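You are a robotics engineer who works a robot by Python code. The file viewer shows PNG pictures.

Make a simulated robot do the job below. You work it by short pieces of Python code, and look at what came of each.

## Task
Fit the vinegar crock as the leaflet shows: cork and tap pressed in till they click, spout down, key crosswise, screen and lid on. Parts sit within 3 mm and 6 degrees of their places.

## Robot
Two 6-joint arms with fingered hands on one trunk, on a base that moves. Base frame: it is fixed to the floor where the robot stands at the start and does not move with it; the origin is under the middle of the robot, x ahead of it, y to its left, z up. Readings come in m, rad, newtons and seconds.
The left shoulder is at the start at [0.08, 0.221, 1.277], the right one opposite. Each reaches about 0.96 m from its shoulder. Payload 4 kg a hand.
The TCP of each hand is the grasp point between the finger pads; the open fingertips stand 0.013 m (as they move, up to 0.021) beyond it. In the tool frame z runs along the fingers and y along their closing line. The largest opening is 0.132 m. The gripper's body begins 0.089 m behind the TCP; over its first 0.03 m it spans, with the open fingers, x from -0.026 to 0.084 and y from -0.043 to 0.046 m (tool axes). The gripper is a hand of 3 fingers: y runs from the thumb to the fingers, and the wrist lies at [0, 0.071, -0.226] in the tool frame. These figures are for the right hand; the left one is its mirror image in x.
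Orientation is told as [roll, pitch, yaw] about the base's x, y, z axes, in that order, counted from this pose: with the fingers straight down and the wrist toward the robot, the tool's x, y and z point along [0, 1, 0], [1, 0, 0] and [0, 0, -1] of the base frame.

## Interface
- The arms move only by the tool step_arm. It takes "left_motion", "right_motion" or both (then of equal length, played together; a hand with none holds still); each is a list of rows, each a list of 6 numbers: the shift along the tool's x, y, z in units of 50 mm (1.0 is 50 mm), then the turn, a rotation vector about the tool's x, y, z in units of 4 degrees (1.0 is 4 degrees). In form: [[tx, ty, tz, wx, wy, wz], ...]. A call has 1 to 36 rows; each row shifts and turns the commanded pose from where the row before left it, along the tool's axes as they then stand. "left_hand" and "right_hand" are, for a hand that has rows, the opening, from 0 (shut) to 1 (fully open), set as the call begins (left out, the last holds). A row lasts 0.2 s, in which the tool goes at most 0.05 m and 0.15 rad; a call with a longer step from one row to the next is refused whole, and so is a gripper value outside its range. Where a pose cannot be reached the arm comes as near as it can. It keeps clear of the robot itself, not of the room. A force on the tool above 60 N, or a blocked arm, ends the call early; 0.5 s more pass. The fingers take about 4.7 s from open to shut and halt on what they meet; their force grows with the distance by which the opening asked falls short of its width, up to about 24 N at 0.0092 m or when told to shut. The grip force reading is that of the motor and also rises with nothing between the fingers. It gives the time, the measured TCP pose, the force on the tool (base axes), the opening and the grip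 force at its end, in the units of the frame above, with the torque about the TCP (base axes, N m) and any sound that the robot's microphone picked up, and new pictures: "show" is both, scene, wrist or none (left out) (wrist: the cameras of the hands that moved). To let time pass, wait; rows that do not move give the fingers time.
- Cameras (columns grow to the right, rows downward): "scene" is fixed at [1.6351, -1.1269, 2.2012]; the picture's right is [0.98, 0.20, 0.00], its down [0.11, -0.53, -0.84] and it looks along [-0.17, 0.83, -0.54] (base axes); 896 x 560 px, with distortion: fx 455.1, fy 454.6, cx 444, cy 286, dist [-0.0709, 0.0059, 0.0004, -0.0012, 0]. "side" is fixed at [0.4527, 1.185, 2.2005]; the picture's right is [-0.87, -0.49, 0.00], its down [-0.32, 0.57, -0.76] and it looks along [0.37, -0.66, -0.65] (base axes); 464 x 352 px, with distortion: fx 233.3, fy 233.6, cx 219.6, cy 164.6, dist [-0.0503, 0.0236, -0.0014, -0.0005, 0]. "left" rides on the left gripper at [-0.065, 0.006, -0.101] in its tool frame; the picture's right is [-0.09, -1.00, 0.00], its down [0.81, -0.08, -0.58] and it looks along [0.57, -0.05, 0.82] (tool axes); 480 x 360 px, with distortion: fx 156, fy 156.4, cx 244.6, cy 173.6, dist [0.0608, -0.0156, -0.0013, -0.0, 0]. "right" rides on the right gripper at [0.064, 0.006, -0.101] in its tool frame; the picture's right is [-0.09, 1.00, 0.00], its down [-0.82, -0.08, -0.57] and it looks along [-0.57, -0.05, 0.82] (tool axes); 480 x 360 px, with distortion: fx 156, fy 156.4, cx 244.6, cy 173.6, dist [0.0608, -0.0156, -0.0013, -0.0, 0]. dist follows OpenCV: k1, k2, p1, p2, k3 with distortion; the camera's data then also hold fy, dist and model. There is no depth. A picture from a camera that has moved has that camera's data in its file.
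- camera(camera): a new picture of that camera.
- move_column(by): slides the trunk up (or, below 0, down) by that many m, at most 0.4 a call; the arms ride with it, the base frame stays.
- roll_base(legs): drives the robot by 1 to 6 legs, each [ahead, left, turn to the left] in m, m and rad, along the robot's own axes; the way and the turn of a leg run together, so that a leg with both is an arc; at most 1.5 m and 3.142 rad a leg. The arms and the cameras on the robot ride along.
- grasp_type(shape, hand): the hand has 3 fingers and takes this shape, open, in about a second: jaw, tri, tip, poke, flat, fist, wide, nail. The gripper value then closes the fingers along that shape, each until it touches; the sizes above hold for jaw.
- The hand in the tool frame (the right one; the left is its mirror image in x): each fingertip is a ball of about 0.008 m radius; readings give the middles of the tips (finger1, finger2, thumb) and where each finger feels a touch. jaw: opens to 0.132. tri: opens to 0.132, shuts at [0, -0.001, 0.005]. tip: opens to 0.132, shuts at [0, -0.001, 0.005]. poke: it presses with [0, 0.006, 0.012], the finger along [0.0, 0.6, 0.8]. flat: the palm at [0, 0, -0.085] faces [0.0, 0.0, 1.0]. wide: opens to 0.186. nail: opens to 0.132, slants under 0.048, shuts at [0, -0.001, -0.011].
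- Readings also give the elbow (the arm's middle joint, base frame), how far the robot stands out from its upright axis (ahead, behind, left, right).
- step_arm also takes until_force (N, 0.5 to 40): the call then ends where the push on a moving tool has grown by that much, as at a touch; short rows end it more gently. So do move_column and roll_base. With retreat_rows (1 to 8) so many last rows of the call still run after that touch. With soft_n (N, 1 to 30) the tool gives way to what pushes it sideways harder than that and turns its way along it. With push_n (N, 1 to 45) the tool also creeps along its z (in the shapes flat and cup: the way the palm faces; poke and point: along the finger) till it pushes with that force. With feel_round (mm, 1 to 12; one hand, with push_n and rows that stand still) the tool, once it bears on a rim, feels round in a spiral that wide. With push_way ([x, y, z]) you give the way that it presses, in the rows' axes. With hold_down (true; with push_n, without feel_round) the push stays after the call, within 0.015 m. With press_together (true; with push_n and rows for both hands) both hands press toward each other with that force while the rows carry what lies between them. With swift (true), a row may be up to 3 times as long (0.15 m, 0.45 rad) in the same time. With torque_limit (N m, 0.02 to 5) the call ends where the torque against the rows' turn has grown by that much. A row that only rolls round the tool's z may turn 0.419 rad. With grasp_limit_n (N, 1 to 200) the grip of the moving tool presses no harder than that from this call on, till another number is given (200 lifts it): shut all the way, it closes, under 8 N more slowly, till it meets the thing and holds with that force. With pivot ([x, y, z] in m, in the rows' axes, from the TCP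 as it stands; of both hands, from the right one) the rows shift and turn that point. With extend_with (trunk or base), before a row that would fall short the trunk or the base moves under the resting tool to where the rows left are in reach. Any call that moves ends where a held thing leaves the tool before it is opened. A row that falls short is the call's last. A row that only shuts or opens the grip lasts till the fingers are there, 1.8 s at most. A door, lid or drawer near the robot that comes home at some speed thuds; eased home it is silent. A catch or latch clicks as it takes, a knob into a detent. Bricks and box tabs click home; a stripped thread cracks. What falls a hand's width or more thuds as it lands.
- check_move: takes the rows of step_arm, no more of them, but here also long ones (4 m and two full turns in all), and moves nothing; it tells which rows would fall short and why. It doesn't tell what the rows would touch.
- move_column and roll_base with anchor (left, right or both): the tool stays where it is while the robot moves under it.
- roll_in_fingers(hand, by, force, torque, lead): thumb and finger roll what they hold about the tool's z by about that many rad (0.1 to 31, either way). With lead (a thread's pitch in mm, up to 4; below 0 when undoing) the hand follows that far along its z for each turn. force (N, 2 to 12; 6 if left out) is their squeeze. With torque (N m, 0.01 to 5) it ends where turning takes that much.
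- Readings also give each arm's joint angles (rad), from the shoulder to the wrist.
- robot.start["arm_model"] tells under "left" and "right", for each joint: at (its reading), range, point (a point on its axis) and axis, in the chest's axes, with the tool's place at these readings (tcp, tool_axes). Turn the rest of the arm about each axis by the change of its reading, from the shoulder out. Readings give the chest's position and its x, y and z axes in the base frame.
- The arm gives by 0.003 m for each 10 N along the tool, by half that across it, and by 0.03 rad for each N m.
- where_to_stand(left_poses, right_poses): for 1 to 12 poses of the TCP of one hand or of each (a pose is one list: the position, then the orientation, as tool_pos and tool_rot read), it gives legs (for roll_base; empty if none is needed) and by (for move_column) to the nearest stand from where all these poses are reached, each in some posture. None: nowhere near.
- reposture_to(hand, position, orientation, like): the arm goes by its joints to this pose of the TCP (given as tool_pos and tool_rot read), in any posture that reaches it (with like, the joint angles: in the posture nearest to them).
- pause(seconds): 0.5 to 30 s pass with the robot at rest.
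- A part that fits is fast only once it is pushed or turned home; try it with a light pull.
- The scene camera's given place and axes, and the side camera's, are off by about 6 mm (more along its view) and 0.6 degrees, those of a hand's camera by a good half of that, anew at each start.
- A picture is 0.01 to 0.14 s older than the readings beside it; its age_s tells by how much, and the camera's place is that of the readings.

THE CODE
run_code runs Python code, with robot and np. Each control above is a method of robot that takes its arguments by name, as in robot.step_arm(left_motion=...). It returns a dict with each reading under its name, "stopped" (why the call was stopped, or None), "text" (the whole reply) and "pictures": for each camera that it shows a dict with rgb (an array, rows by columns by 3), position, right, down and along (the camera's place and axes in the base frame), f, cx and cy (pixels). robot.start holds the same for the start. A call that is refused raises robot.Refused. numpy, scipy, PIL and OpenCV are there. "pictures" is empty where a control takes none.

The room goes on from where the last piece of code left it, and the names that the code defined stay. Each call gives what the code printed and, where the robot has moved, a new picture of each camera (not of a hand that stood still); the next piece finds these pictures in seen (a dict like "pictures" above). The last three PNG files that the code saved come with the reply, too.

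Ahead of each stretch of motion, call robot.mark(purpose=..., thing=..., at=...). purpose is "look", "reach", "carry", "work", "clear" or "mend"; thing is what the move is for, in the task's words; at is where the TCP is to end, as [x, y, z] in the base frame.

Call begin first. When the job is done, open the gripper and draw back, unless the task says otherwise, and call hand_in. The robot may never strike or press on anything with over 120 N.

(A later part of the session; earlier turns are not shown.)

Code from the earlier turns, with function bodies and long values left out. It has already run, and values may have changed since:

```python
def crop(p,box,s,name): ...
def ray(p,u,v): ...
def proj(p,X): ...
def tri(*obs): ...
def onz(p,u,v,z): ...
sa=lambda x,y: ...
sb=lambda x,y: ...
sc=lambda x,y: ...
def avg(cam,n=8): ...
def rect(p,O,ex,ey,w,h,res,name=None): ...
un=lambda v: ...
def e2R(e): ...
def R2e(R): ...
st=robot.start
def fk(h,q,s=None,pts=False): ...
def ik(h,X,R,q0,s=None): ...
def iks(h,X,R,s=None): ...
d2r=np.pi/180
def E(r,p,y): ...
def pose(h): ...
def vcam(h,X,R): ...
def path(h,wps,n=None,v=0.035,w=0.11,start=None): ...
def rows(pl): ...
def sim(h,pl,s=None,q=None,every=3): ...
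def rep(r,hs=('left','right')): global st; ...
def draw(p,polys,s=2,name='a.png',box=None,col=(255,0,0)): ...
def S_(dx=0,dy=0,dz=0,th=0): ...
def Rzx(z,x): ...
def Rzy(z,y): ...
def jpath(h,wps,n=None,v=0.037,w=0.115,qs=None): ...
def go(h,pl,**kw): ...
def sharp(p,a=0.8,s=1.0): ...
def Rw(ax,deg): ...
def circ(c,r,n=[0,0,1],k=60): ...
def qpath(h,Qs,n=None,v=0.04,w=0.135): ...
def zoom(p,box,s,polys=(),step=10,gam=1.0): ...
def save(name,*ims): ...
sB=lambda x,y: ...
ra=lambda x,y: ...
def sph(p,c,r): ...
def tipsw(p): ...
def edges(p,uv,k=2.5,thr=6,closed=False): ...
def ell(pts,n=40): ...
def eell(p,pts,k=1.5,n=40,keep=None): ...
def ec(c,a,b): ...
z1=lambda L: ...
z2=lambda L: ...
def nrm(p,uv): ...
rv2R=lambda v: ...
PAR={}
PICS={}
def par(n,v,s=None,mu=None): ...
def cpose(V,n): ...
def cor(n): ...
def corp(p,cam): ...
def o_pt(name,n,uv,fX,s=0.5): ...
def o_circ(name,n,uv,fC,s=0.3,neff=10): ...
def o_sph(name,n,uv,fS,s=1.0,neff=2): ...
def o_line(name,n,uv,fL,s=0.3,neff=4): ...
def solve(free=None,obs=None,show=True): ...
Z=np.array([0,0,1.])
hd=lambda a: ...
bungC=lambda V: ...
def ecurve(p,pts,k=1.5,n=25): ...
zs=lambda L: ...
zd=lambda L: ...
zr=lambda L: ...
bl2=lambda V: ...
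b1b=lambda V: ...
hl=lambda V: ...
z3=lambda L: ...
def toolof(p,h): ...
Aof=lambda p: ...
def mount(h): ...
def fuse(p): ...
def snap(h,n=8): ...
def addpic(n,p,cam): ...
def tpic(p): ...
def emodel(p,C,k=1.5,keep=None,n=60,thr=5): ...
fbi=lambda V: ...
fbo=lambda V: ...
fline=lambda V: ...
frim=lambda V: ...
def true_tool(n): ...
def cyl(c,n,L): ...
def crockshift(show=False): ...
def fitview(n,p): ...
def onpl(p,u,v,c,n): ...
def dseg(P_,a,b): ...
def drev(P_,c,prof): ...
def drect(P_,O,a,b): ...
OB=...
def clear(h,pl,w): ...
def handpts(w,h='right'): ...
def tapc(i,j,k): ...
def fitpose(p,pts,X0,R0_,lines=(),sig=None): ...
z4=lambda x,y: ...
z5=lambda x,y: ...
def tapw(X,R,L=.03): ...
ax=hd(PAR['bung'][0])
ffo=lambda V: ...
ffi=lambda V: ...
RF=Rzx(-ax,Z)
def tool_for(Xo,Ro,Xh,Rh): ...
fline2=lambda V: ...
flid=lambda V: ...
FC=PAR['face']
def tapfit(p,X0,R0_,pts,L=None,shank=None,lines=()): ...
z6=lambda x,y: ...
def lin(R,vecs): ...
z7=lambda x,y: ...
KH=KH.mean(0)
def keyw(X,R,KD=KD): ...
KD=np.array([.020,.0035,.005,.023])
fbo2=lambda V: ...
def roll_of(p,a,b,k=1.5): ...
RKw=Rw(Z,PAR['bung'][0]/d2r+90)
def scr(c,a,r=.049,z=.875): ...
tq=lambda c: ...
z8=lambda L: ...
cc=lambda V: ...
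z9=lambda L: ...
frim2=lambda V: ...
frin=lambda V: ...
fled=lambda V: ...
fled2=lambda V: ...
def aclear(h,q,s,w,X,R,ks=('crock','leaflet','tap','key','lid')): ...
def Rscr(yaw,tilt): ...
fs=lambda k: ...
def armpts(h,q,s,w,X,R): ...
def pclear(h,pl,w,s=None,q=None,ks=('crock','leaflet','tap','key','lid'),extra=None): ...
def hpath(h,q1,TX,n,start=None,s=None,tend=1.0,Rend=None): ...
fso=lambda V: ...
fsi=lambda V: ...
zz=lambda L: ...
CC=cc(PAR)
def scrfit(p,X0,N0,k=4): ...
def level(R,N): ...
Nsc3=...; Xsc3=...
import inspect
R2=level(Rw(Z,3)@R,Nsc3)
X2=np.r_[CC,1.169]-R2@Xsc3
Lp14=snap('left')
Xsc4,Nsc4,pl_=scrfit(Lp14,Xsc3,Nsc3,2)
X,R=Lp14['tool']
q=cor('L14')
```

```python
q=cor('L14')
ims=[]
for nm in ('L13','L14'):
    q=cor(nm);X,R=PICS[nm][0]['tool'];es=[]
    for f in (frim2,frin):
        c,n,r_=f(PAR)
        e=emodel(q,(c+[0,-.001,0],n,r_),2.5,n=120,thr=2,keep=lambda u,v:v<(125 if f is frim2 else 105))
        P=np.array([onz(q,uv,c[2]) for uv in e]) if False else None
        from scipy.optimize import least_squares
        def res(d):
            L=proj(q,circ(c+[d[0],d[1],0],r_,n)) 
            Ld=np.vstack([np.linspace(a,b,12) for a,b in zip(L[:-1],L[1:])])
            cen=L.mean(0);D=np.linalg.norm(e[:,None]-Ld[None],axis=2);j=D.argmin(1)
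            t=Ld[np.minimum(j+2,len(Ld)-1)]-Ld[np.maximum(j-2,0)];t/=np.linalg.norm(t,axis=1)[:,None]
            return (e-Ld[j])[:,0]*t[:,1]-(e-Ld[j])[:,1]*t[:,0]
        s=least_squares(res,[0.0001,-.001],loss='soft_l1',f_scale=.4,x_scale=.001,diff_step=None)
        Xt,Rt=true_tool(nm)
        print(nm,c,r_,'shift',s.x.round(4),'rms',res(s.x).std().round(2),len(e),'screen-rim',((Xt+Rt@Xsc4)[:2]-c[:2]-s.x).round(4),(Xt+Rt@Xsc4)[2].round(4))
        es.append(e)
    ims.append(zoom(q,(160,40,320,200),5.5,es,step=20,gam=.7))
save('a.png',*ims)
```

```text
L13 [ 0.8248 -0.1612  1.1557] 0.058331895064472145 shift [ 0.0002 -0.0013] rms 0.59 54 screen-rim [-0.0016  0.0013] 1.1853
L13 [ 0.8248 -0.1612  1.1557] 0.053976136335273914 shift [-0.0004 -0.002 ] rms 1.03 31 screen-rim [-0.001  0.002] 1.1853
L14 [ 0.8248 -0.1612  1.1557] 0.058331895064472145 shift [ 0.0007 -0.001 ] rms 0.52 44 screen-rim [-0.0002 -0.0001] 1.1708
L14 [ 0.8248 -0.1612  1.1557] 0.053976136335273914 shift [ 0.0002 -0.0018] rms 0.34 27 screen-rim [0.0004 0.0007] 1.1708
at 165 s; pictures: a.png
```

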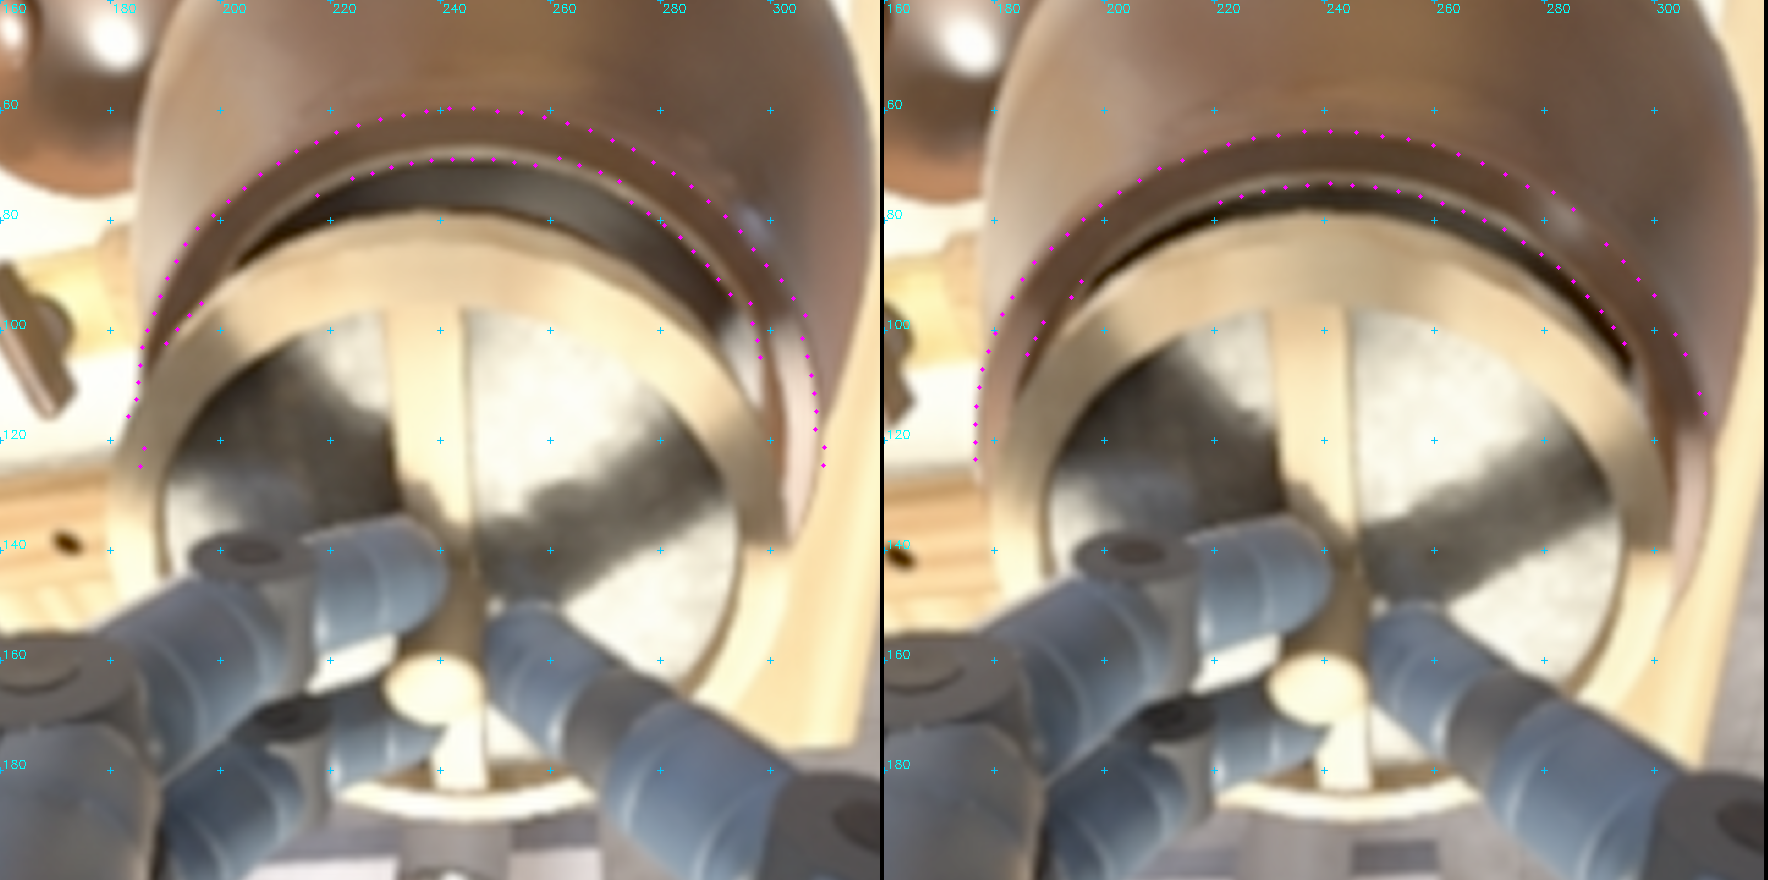

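```python
X,R=Lp14['tool']
dz=[2,4,4,4,4,3,2,1.5,1.5,1,1,1,1,1,1,1,1,1]
r=rep(robot.step_arm(left_motion=lin(R,[[0,0,-d/1000] for d in dz]),until_force=2.5),('left',))
Lp15=snap('left');addpic('L15',Lp15,'left')
Xsc5,Nsc5,pl_=scrfit(Lp15,Xsc4,Nsc4,2)
X,R=Lp15['tool'];print(Xsc5,Nsc5,X+R@Xsc5-np.r_[CC,0],R@Nsc5)
q=cor('L15')
save('a.png',zoom(q,(140,40,340,240),4.5,[circ(*[f(PAR)[i] for i in (0,2,1)]) for f in (frim2,frin)],step=20),zoom(q,(140,40,340,240),4.5,[],step=20))
```

```text
t 167.9 stopped: stopped in row 13 (left hand): the force on the tool changed by as much as was asked; the commanded pose now lies on the row's line, as far along as the tool got
left [ 0.8278 -0.1635  1.156 ] [ 10.5  -2.6 162.8] F [-1.1, -1.4, 1.7] T [-0.01, 0.03, 0.0] w 0.0022 gf 5.3 q [0.176, 0.731, 0.0, 1.534, 0.38, -1.681, 2.96]
  left_touch : [[-0.0081, 0.0072, 0.0078], [0.0063, 0.0043, 0.0041], [0.0, -0.0042, 0.0045]]
  left joints allow a turn about the tool's z of : [1.047, 0.0]
  stopped in row 13 (left hand) : the force on the tool changed by as much as was asked; the commanded pose now lies on the row's line, as far along as the tool got
cost 22.7 {'si@TT': 7.7, 'kn@TT': 2.3}
cost 26.5 {'si@TT': 8.1, 'kn@TT': 3.0}
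sp [-0.0025  0.0017  0.0141] +- [0.0002 0.0001 0.0004]
sn [ 0.0401 -0.0027  0.    ] +- [0.0096 0.0191 0.001 ]
cost 12.9 {'si@TT': 5.3}
[-0.0025  0.0017  0.0141] [ 0.1692  0.0814 -0.9822] [ 0.0002 -0.0022  1.1419] [-0.0311  0.0218  0.9993]
at 168 s; pictures: scene, left, side, a.png
```

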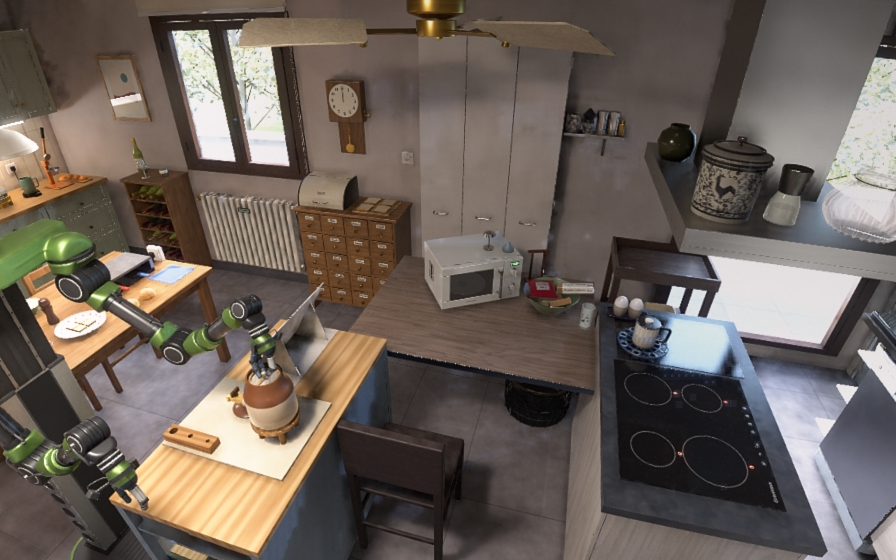

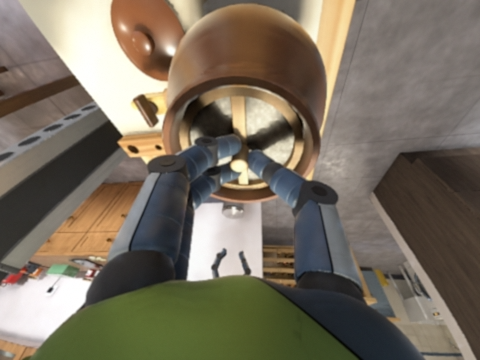

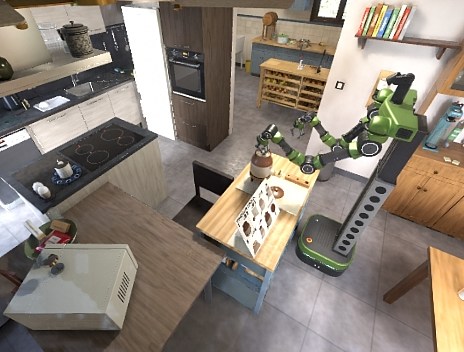

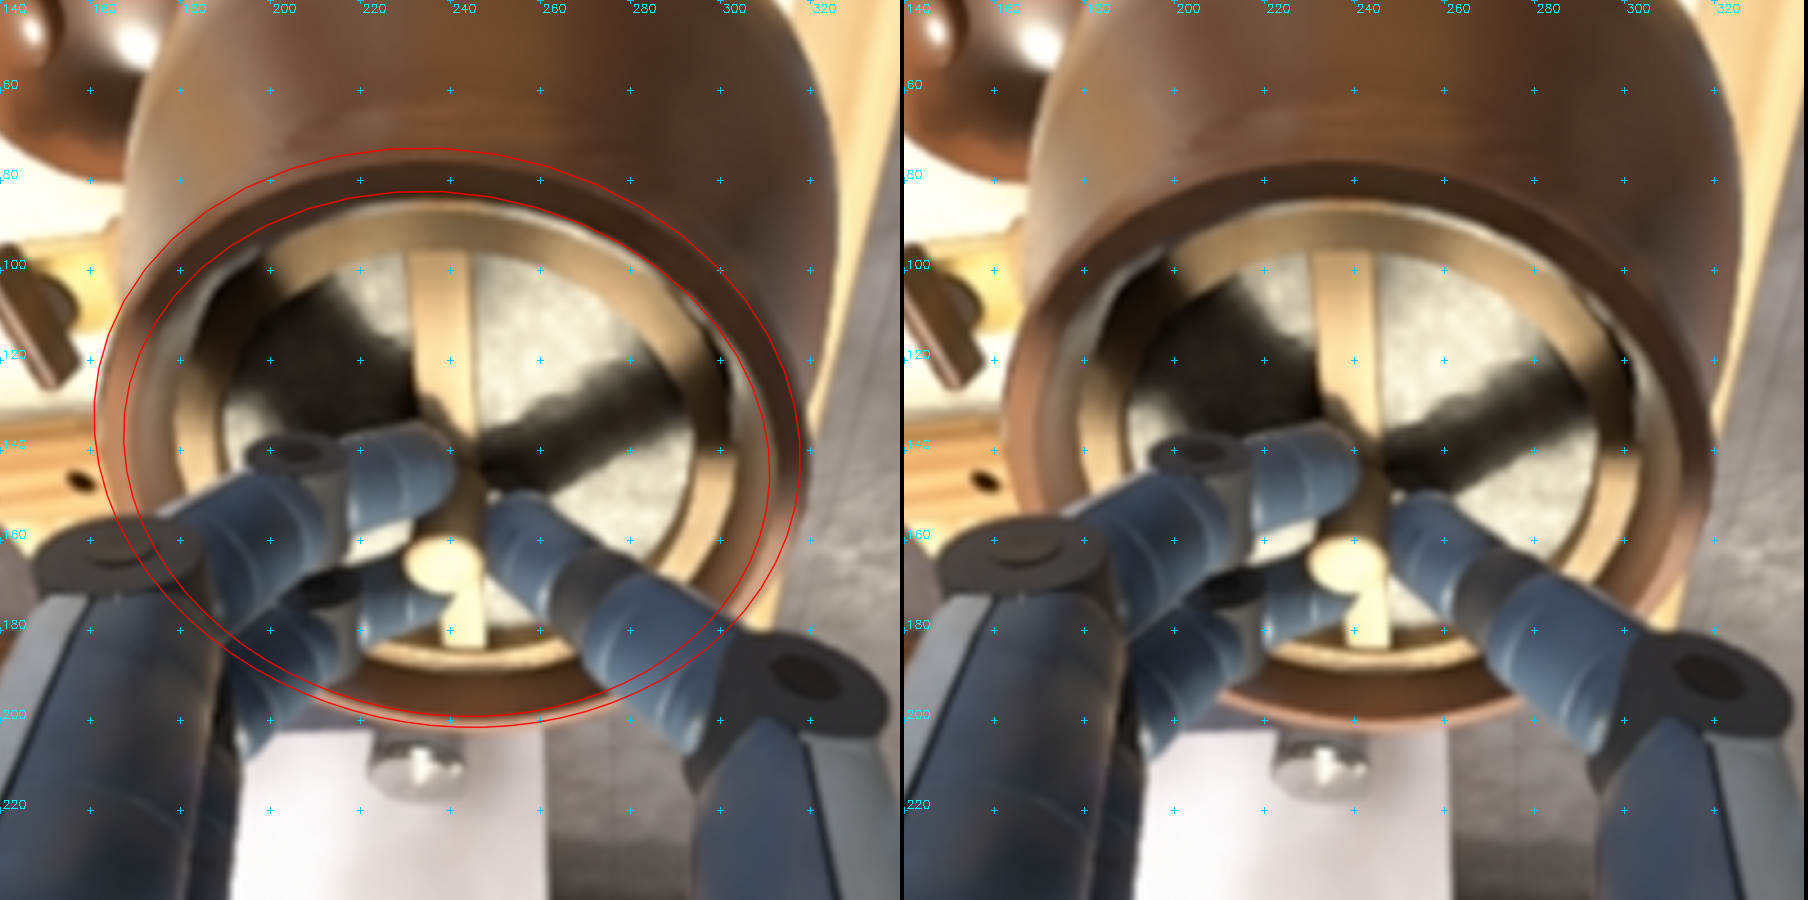

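```python
r=rep(robot.step_arm(left_motion=lin(R,[[0.0001,0,-.00075],[0.0001,0,-.00075],[0,0,0],[0,0,0],[0,0,0]])),('left',))
Lp16=snap('left');addpic('L16',Lp16,'left')
Xsc6,Nsc6,pl_=scrfit(Lp16,Xsc4,Nsc4,2)
X,R=Lp16['tool'];print(Xsc6,Nsc6,X+R@Xsc6-np.r_[CC,0],R@Nsc6)
```

```text
t 169.0 stopped: None
left [ 0.8282 -0.1632  1.1557] [ 10.4  -2.6 162.8] F [-0.8, -1.4, 5.4] T [0.11, 0.09, 0.0] w 0.003 gf 5.4 q [0.176, 0.733, 0.0, 1.525, 0.38, -1.676, 2.958]
  left_mean force : [-1.77, -1.46, 5.54]
  left_touch : [[-0.0118, 0.0085, 0.0113], [0.0059, 0.0047, 0.0041], [0.0, -0.0043, 0.0042]]
  right_mean force : [-0.05, -0.3, 0.04]
  left joints allow a turn about the tool's z of : [1.047, 0.0]
cost 21.7 {'si@TT': 7.6}
cost 26.0 {'si@TT': 7.7, 'kn@TT': 3.7}
sp [-0.0023  0.0018  0.0137] +- [0.0002 0.0001 0.0005]
sn [0.0326 0.0049 0.    ] +- [0.0097 0.019  0.001 ]
cost 10.2 {'si@TT': 4.7}
[-0.0023  0.0018  0.0137] [ 0.1617  0.074  -0.9841] [ 0.0005 -0.0019  1.1419] [-0.022   0.0253  0.9994]
at 169 s; pictures: scene, side
```

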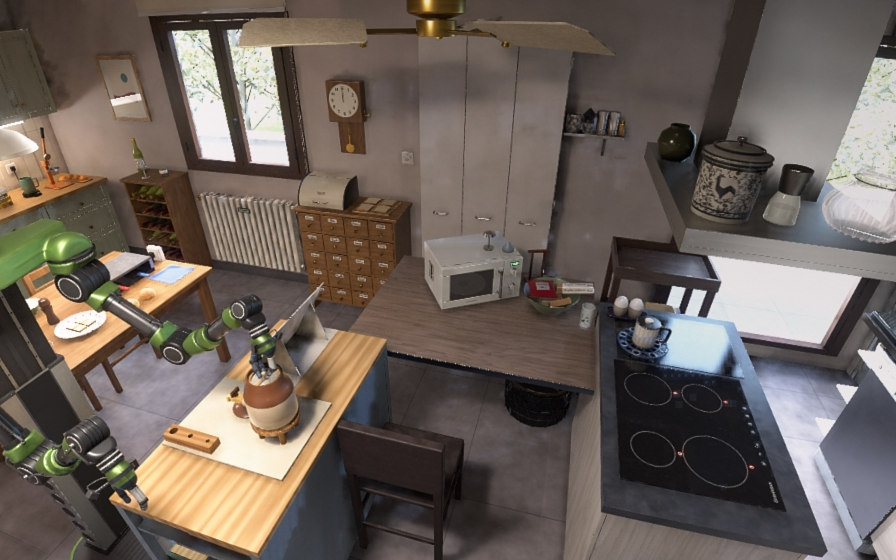

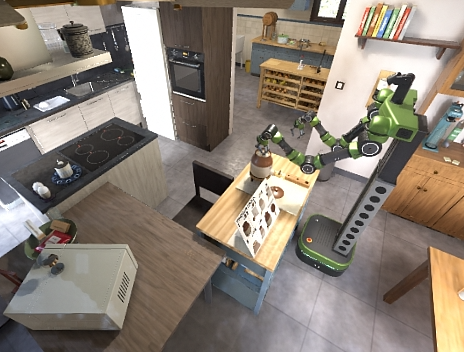

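```python
print([j['range'] for j in robot.start['arm_model']['left']['joints']] if 'joints' in robot.start['arm_model']['left'] else robot.start['arm_model']['left'])
print(st['trunk travel left (down, up)'],st['left_shape'],st['left_fingertips'])
print(flid(PAR));print({k:v for k,v in PAR.items() if 'lid' in k})
q0=np.array(st['left_joint angles'])
for yaw in (110,130,150):
  for tilt in (0,5):
    for Xp in ([.659,-.084,.916],[.62,-.04,1.05],[.7,-.08,1.23],[.825,-.162,1.23],[.825,-.162,1.188]):
        q,e=ik('left',np.array(Xp),Rscr(yaw,tilt),q0,st);print(yaw,tilt,Xp,q.round(2),round(e,4))
print(list(OB))
```

```text
{'at': [0.71558, 0.64874, 0.0, 1.35577, -0.53006, -2.01324, -0.82048], 'range': [[-1.8675, 1.8675], [-1.15192, 2.16421], [0.0, 0.0], [0.03491, 2.56563], [-2.86234, 2.86234], [-2.00713, 2.00713], [-3.00197, 3.00197]], 'point': [[0.0759, 0.2192, 0.1042], [0.0762, 0.2193, 0.0006], [0.1278, 0.264, -0.0888], [0.2709, 0.3882, -0.2745], [0.3578, 0.4638, -0.2626], [0.5168, 0.6021, -0.1642], [0.4928, 0.6235, -0.2263]], 'axis': [[-0.0029, -0.0012, 1.0], [0.6561, -0.7547, 0.001], [0.0, 0.0, 0.0], [0.6561, -0.7547, 0.001], [-0.6835, -0.5948, -0.4231], [0.7278, -0.5111, -0.4572], [0.343, -0.3061, 0.8881]], 'slides': [False, False, False, False, False, False, False], 'tcp': [0.5271, 0.6847, -0.3855], 'tool_axes': [[-0.0618, 0.936, 0.3465], [0.9385, -0.0636, 0.3394], [0.3398, 0.3461, -0.8745]]}
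[-0.7, 0.14] jaw [[-0.0119, 0.0112, 0.0059], [0.012, 0.0078, 0.005], [-0.0001, -0.0118, 0.0044]]
(array([ 0.6584, -0.0838,  0.8866]), array([0., 0., 1.]), np.float64(0.06435152071928887))
{'lid': array([ 0.6584, -0.0838,  0.8866,  0.0644])}
110 0 [0.659, -0.084, 0.916] [ 0.41  0.18  0.    1.66  0.72 -1.77  1.75] 0.0
110 0 [0.62, -0.04, 1.05] [ 0.52  0.21  0.    1.98  0.82 -2.01  1.93] 0.0345
110 0 [0.7, -0.08, 1.23] [ 0.41  0.6   0.    1.89  0.96 -2.01  2.31] 0.0803
110 0 [0.825, -0.162, 1.23] [ 0.19  0.9   0.    1.43  0.77 -2.01  2.25] 0.0018
110 0 [0.825, -0.162, 1.188] [ 0.19  0.83  0.    1.43  0.75 -1.96  2.2 ] 0.0
110 5 [0.659, -0.084, 0.916] [ 0.41  0.24  0.    1.58  0.73 -1.83  1.8 ] 0.0
110 5 [0.62, -0.04, 1.05] [ 0.51  0.24  0.    1.91  0.82 -2.01  1.98] 0.048
110 5 [0.7, -0.08, 1.23] [ 0.41  0.63  0.    1.81  1.   -2.01  2.36] 0.0899
110 5 [0.825, -0.162, 1.23] [ 0.2   0.95  0.    1.33  0.8  -2.01  2.28] 0.0074
110 5 [0.825, -0.162, 1.188] [ 0.2   0.88  0.    1.33  0.78 -1.98  2.23] 0.0
130 0 [0.659, -0.084, 0.916] [ 0.4   0.12  0.    1.74  0.65 -1.57  2.03] 0.0
130 0 [0.62, -0.04, 1.05] [ 0.54  0.21  0.    2.05  0.74 -1.95  2.19] 0.0
130 0 [0.7, -0.08, 1.23] [ 0.39  0.6   0.    1.97  0.79 -2.01  2.53] 0.0426
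130 0 [0.825, -0.162, 1.23] [ 0.18  0.85  0.    1.54  0.6  -1.89  2.5 ] 0.0
130 0 [0.825, -0.162, 1.188] [ 0.18  0.78  0.    1.54  0.59 -1.83  2.46] 0.0
130 5 [0.659, -0.084, 0.916] [ 0.42  0.17  0.    1.67  0.68 -1.63  2.07] 0.0
130 5 [0.62, -0.04, 1.05] [ 0.55  0.25  0.    1.98  0.78 -1.99  2.24] 0.0
130 5 [0.7, -0.08, 1.23] [ 0.41  0.63  0.    1.9   0.85 -2.01  2.58] 0.0484
130 5 [0.825, -0.162, 1.23] [ 0.19  0.89  0.    1.46  0.66 -1.91  2.54] 0.0
130 5 [0.825, -0.162, 1.188] [ 0.19  0.82  0.    1.46  0.64 -1.85  2.49] 0.0
150 0 [0.659, -0.084, 0.916] [ 0.37  0.07  0.    1.8   0.5  -1.38  2.34] 0.0
150 0 [0.62, -0.04, 1.05] [ 0.51  0.15  0.    2.12  0.57 -1.79  2.44] 0.0
150 0 [0.7, -0.08, 1.23] [ 0.36  0.6   0.    2.04  0.56 -2.01  2.75] 0.0179
150 0 [0.825, -0.162, 1.23] [ 0.14  0.82  0.    1.62  0.38 -1.81  2.76] 0.0
150 0 [0.825, -0.162, 1.188] [ 0.14  0.74  0.    1.61  0.38 -1.74  2.73] 0.0
150 5 [0.659, -0.084, 0.916] [ 0.4   0.1   0.    1.75  0.57 -1.43  2.36] 0.0
150 5 [0.62, -0.04, 1.05] [ 0.54  0.19  0.    2.07  0.64 -1.83  2.48] 0.0
150 5 [0.7, -0.08, 1.23] [ 0.39  0.62  0.    1.98  0.64 -2.01  2.8 ] 0.0201
150 5 [0.825, -0.162, 1.23] [ 0.17  0.84  0.    1.57  0.46 -1.82  2.8 ] 0.0
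150 5 [0.825, -0.162, 1.188] [ 0.17  0.77  0.    1.56  0.46 -1.75  2.76] 0.0
['crock', 'table', 'boss', 'tap', 'key', 'lid', 'leaflet']
at 169 s; pictures: none, as the robot has not moved
```

```python
X,R=pose('left')
Xup=np.array([.815,-.155,1.215]);Rup=Rscr(159,7)
robot.mark(purpose='clear',thing='screen',at=list(Xup))
r=rep(robot.step_arm(left_motion=lin(R,[[0,0,.0004]]*4+[[0,0,0]]*2),left_hand=0.22),('left',))
X,R=pose('left')
pl=path('left',[(X+[0,0,.03],R),(Xup,Rup)],n=8)
r=go('left',pl)
Lp17=snap('left');addpic('L17',Lp17,'left');q=cor('L17')
save('a.png',zoom(q,(170,40,330,200),5.5,[circ(*[f(PAR)[i] for i in (0,2,1)]) for f in (frim2,frin)]+[circ(np.r_[CC,1.1415],PAR['scr_r'][1]),circ(np.r_[CC,1.16],.007)],step=20),zoom(q,(170,40,330,200),5.5,[],step=20,gam=.8))
```

```text
t 172.1 stopped: None
left [ 0.8283 -0.163   1.1562] [ 10.5  -2.6 162.8] F [-0.4, -0.1, 0.4] T [0.01, 0.02, 0.02] w 0.0292 gf 0.1 q [0.176, 0.731, 0.0, 1.532, 0.382, -1.679, 2.96]
  left_mean force : [0.03, 0.14, -0.34]
  right_mean force : [0.3, -0.06, -0.13]
  left joints allow a turn about the tool's z of : [1.047, 0.0]
t 174.0 stopped: None
left [ 0.815  -0.154   1.2132] [  6.8   0.1 159.2] F [-0.9, -0.5, -1.0] T [-0.01, -0.03, 0.0] w 0.0292 gf 0.0 q [0.183, 0.777, 0.0, 1.651, 0.396, -1.799, 2.923]
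  left joints allow a turn about the tool's z of : [0.873, 0.0]
at 174 s; pictures: scene, left, side, a.png
```

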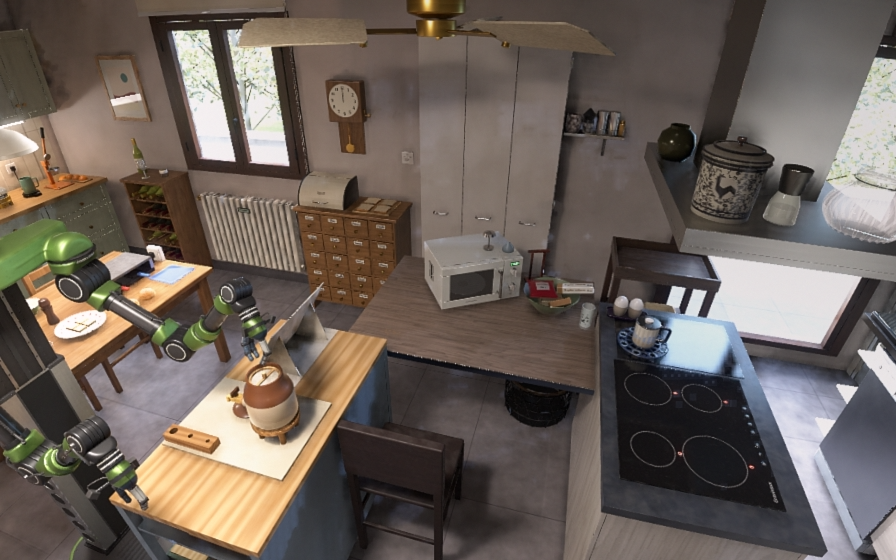

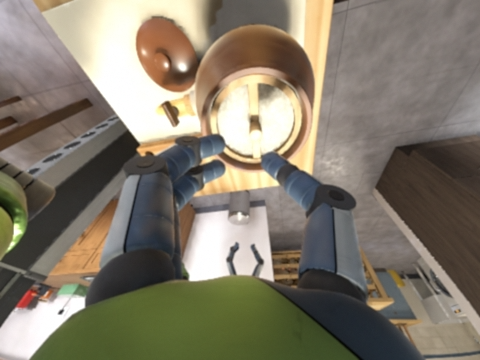

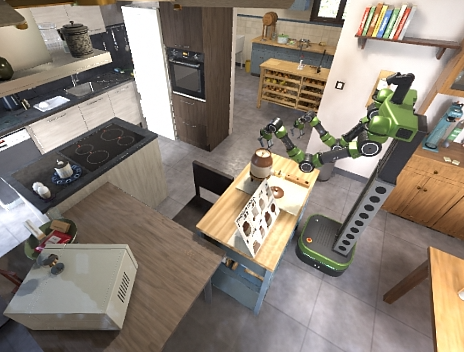

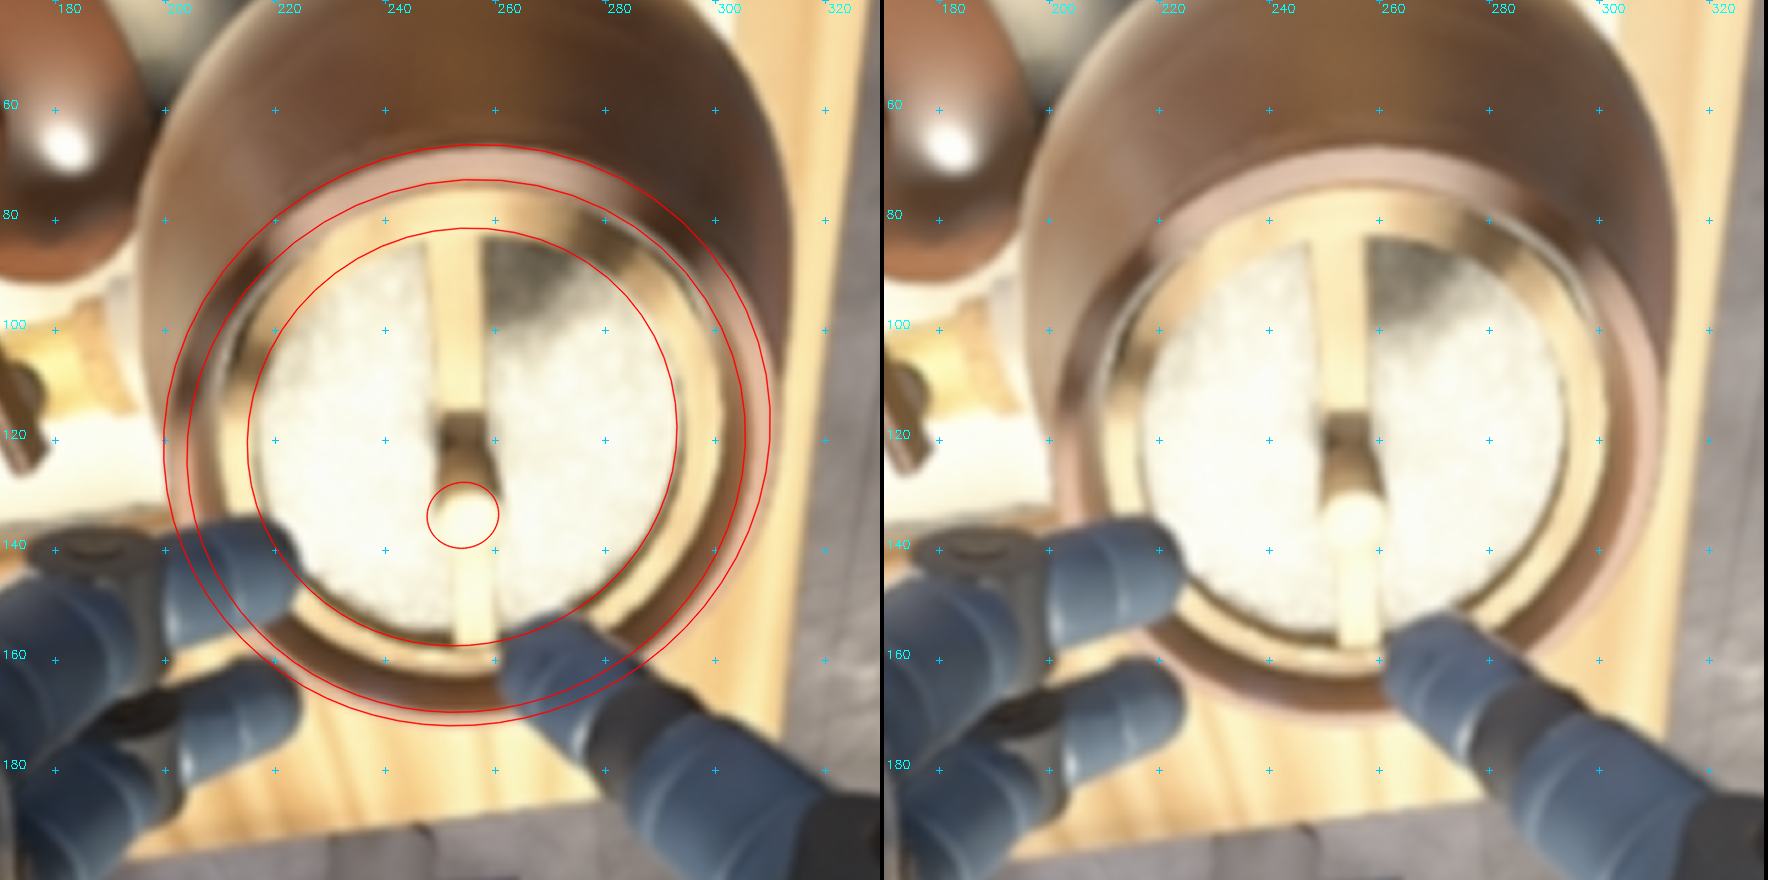

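```python
def cres(q,e,c,n,r_):
    L=proj(q,circ(c,r_,n,k=720));D=np.linalg.norm(e[:,None]-L[None],axis=2);j=D.argmin(1)
    t=L[(j+2)%(len(L)-1)]-L[(j-2)%(len(L)-1)];t/=np.linalg.norm(t,axis=1)[:,None]
    return (e-L[j])[:,0]*t[:,1]-(e-L[j])[:,1]*t[:,0]
q=cor('L17')
nofing=lambda u,v: not((u<228 and v>130) or (u>258 and v>148 and u<290))
c0=np.r_[CC+[.0008,-.0005],1.1557]
eo=emodel(q,(c0,Z,.0583),1.8,n=160,thr=2,keep=nofing)
cs=np.r_[CC+[.0015,-.0005],1.1415]
ei=emodel(q,(cs,Z,PAR['scr_r'][1]),1.0,n=160,thr=3,keep=lambda u,v:nofing(u,v) and not 244<u<262)
eo2=emodel(q,(cs,Z,PAR['scr_r'][0]),1.3,n=160,thr=3,keep=lambda u,v:nofing(u,v) and v>115)
s1=least_squares(lambda d:cres(q,eo,c0+d/1000,Z,.0583),[.1,.1,.1],loss='soft_l1',f_scale=.3,diff_step=1e-2)
s2=least_squares(lambda d:np.r_[cres(q,ei,cs+d[:3]/1000,un([d[3]/100,d[4]/100,1]),PAR['scr_r'][1]),cres(q,eo2,cs+d[:3]/1000,un([d[3]/100,d[4]/100,1]),PAR['scr_r'][0])],[.1]*5,loss='soft_l1',f_scale=.3)
s3=least_squares(lambda d:np.r_[cres(q,ei,cs+d[:3]/1000,Z,PAR['scr_r'][1]),cres(q,eo2,cs+d[:3]/1000,Z,PAR['scr_r'][0])],[.1]*3,loss='soft_l1',f_scale=.3)
print('rim',c0+s1.x/1000,s1.fun.std());print('screen',cs+s2.x[:3]/1000,s2.x[3:]/100,s2.fun.std());print('screen flat',cs+s3.x/1000,s3.fun.std())
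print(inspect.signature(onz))
b1,b2=onz(q,(252.3,84),1.1415),onz(q,(256.6,156),1.1415);print('bar yaw',np.degrees(np.arctan2(*(b1-b2)[1::-1])))
save('a.png',zoom(q,(180,50,330,190),6,[eo,ei,eo2,circ(c0+s1.x/1000,.0583),circ(cs+s3.x/1000,PAR['scr_r'][0]),circ(cs+s3.x/1000+Z*.0185,.007)],step=20,gam=1.3),zoom(q,(120,5,230,145),6,[circ(flid(PAR)[0],flid(PAR)[2]),circ([.659,-.084,.925],.0155)]+keyw(KH,RKw,KD)+tapw(FC,RF),step=20))
```

```text
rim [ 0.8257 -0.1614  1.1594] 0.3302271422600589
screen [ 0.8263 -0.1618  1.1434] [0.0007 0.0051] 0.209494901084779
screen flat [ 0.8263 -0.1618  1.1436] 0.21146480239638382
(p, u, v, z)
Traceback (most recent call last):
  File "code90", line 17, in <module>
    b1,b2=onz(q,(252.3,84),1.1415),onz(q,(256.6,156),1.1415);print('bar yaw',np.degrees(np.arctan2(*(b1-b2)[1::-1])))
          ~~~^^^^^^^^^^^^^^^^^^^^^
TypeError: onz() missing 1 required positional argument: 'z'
at 174 s; pictures: none, as the robot has not moved
```

```python
b1,b2=onz(q,252.3,84,1.1425),onz(q,256.6,156,1.1425);print('bar yaw',np.degrees(np.arctan2(*(b1-b2)[1::-1])))
save('a.png',zoom(q,(180,50,330,190),6,[eo,ei,eo2,circ(c0+s1.x/1000,.0583),circ(cs+s3.x/1000,PAR['scr_r'][0]),circ(cs+s3.x/1000+Z*.0185,.007)],step=20,gam=1.3),zoom(q,(120,5,230,145),6,[circ(flid(PAR)[0],flid(PAR)[2]),circ([.659,-.084,.925],.0155)]+keyw(KH,RKw,KD)+tapw(FC,RF),step=20))
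LC=np.array([.659,-.084])
for yaw in (140,150,156):
    RL=Rscr(yaw,0)
    pl=path('left',[(np.array([.73,-.09,1.2]),Rscr(157,3)),(np.array([.665,-.06,1.12]),RL),(np.array([.657,-.072,1.0]),RL),(np.r_[LC,.95],RL),(np.r_[LC,.916],RL)])
    print(yaw,len(pl));pclear('left',pl,.055)
```

```text
bar yaw 80.41532240145244
140 17
{'crock': (0.029, 15), 'leaflet': (0.046, 11), 'tap': (0.007, 13), 'key': (0.005, 16), 'lid': (0.007, 16)} ik err 0.000 q end [ 0.39  0.09  1.78  0.58 -1.47  2.19]
150 17
{'crock': (0.027, 15), 'leaflet': (0.043, 12), 'tap': (0.015, 13), 'key': (0.008, 15), 'lid': (0.007, 16)} ik err 0.000 q end [ 0.37  0.07  1.81  0.5  -1.38  2.35]
156 17
{'crock': (0.026, 15), 'leaflet': (0.043, 12), 'tap': (0.02, 13), 'key': (0.01, 15), 'lid': (0.007, 16)} ik err 0.000 q end [ 0.35  0.05  1.83  0.44 -1.33  2.45]
at 174 s; pictures: a.png
```

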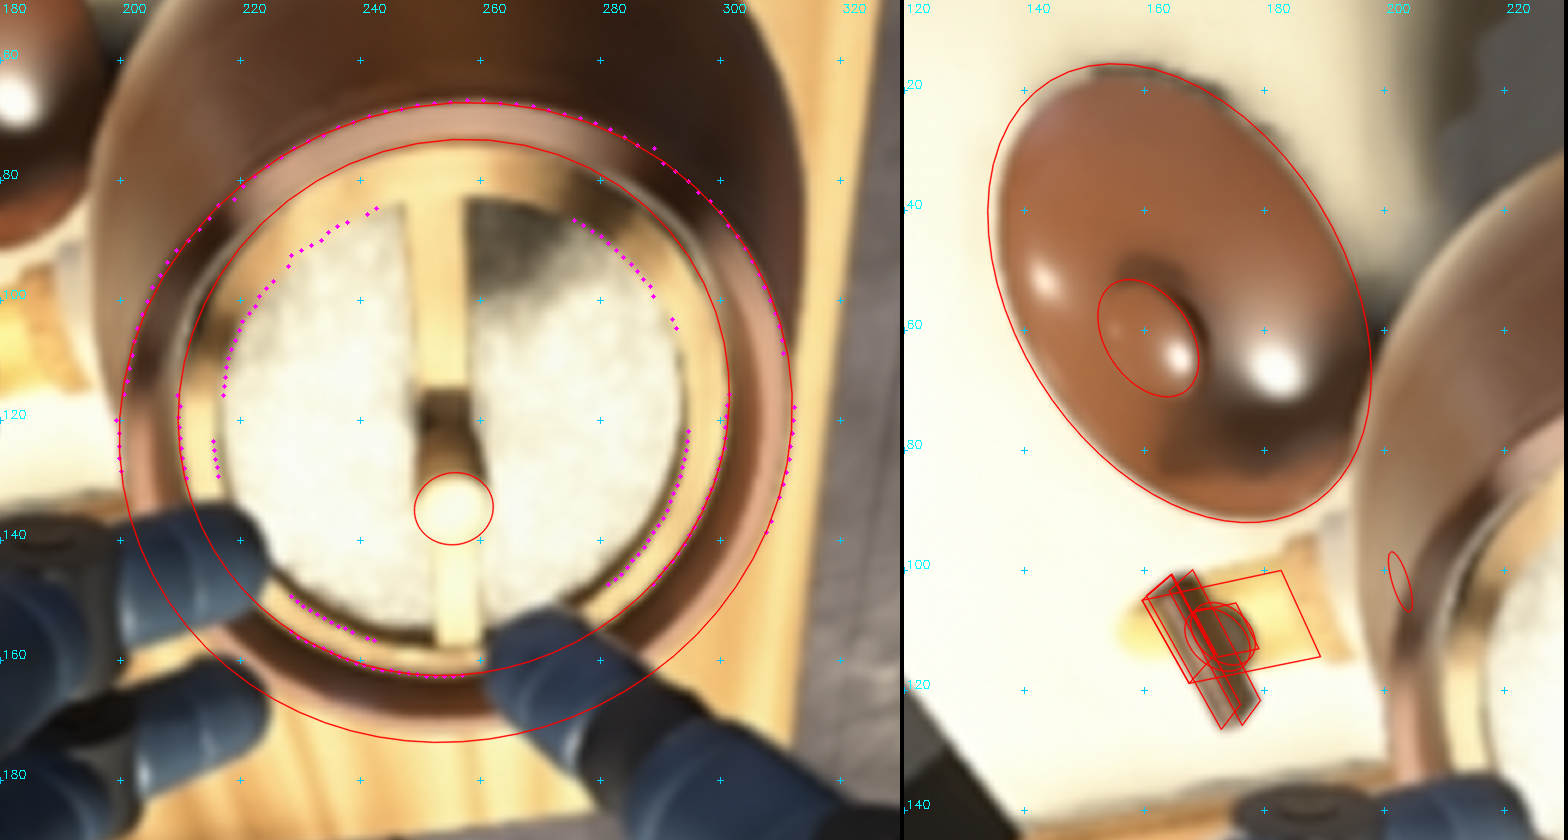

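```python
print('ax',ax,np.degrees(np.arctan2(ax[1],ax[0])))
ims=[]
for nm in ('L16','L17'):
    q=cor(nm);cz=1.1420;cc_=np.r_[.8263,-.1618 if nm=='L17' else -.163,cz]
    if nm=='L16': cc_[0]=.8253
    a=81.5;E_=[]
    for it in range(3):
        pts=[];E_=[]
        for sd in (-1,1):
            for t0,t1 in ((.012,.042),(-.042,-.028)):
                L=np.array([cc_+hd(a)*t+hd(a-90)*sd*.0047 for t in np.linspace(t0,t1,14)])
                e=edges(q,proj(q,L),1.8,2)
                E_.append(e)
                for uv in e: pts.append(np.r_[onz(q,uv[0],uv[1],cz)[:2],sd])
        pts=np.array(pts)
        f=lambda d:((pts[:,:2]-cc_[:2])@hd(d[0]-90)[:2]*1000-d[1]-pts[:,2]*d[2])
        s=least_squares(f,[a,0,4.7],loss='soft_l1',f_scale=.2);a=s.x[0];cc_=cc_+hd(a-90)*s.x[1]/1000
    print(nm,s.x,s.fun.std(),len(pts))
    ims.append(zoom(q,(200,70,300,200),7,[e for e in E_ if len(e)],step=20,gam=2))
save('a.png',*ims)
```

```text
ax [ 0.9981 -0.0616  0.    ] -3.529563463268257
L16 [287.0965  -0.1264  -3.6034] 0.8784744517953506 26
L17 [287.1419  -0.0246  -4.1803] 0.9083187661294478 27
at 174 s; pictures: a.png
```

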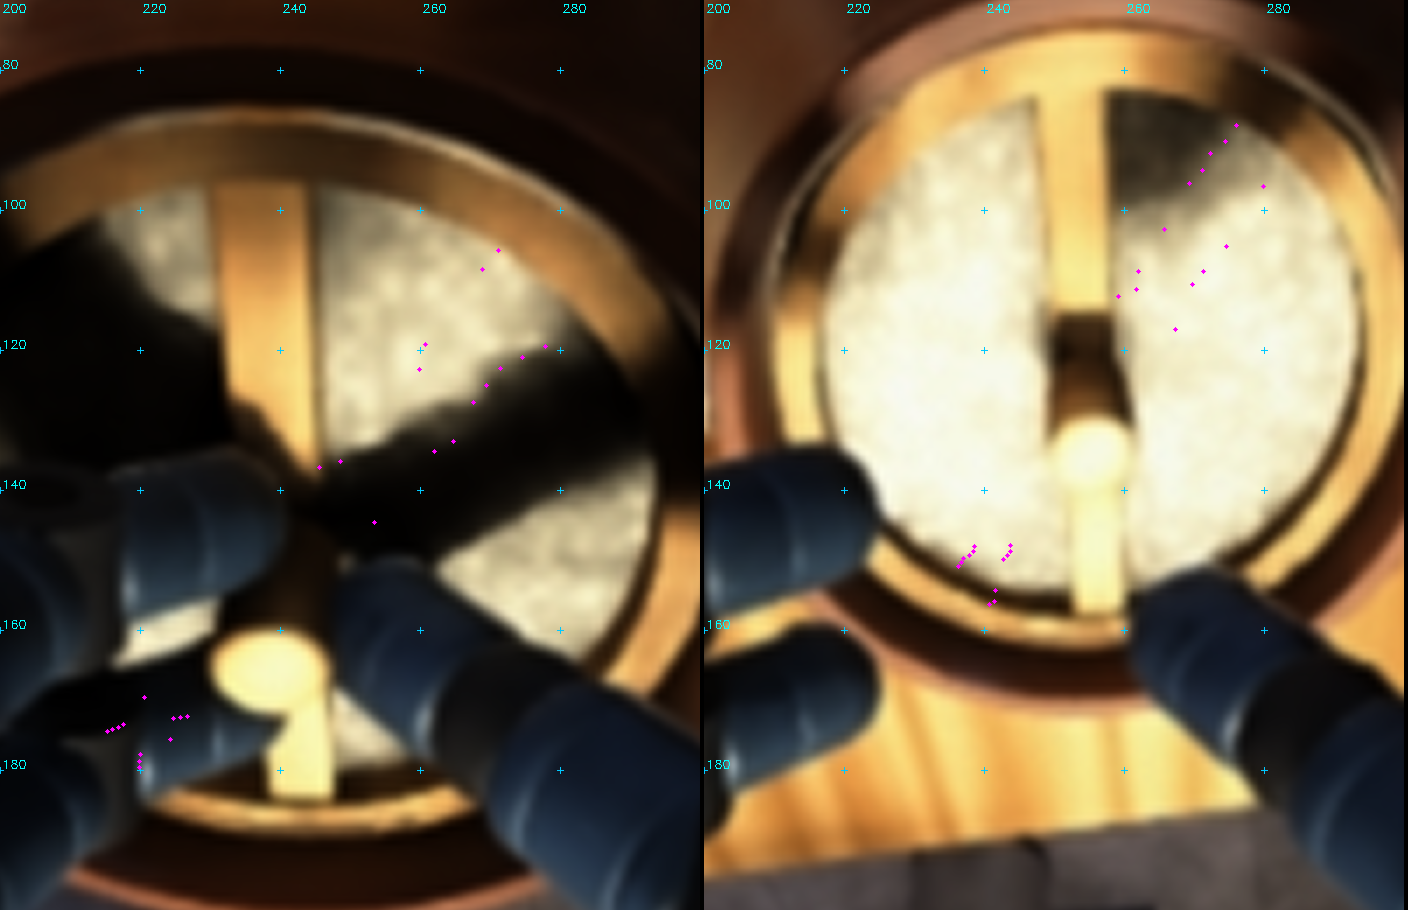

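```python
hdd=lambda a:np.array([np.cos(a*d2r),np.sin(a*d2r),0])
ims=[]
for nm in ('L14','L16','L17'):
    q=cor(nm);cz=1.1420 if nm!='L14' else 1.1708;cc_=np.r_[.8263,-.1618 if nm=='L17' else -.163,cz]
    if nm!='L17': cc_[0]=.8253
    a=81.5;E_=[]
    for it in range(3):
        pts=[];E_=[]
        for sd in (-1,1):
            for t0,t1 in ((.016,.042),(-.044,-.032)):
                L=np.array([cc_+hdd(a)*t+hdd(a-90)*sd*.0047 for t in np.linspace(t0,t1,14)])
                e=edges(q,proj(q,L),1.5,2)
                E_.append(e)
                for uv in e: pts.append(np.r_[onz(q,uv[0],uv[1],cz)[:2],sd])
        pts=np.array(pts)
        f=lambda d:((pts[:,:2]-cc_[:2])@hdd(d[0]-90)[:2]*1000-d[1]-pts[:,2]*d[2])
        s=least_squares(f,[a,0,4.7],loss='soft_l1',f_scale=.2);a=s.x[0];cc_=cc_+hdd(a-90)*s.x[1]/1000
    print(nm,s.x,s.fun.std(),len(pts))
    ims.append(zoom(q,(210,70,290,200),7,[e for e in E_ if len(e)],step=20,gam=2))
save('a.png',*ims)
```

```text
L14 [81.2917  0.0116  4.7031] 0.2775191052034693 50
L16 [80.8545  0.0108  4.7816] 0.24025940679764196 55
L17 [80.7783 -0.0069  4.8814] 0.4649853149696585 55
at 174 s; pictures: a.png
```

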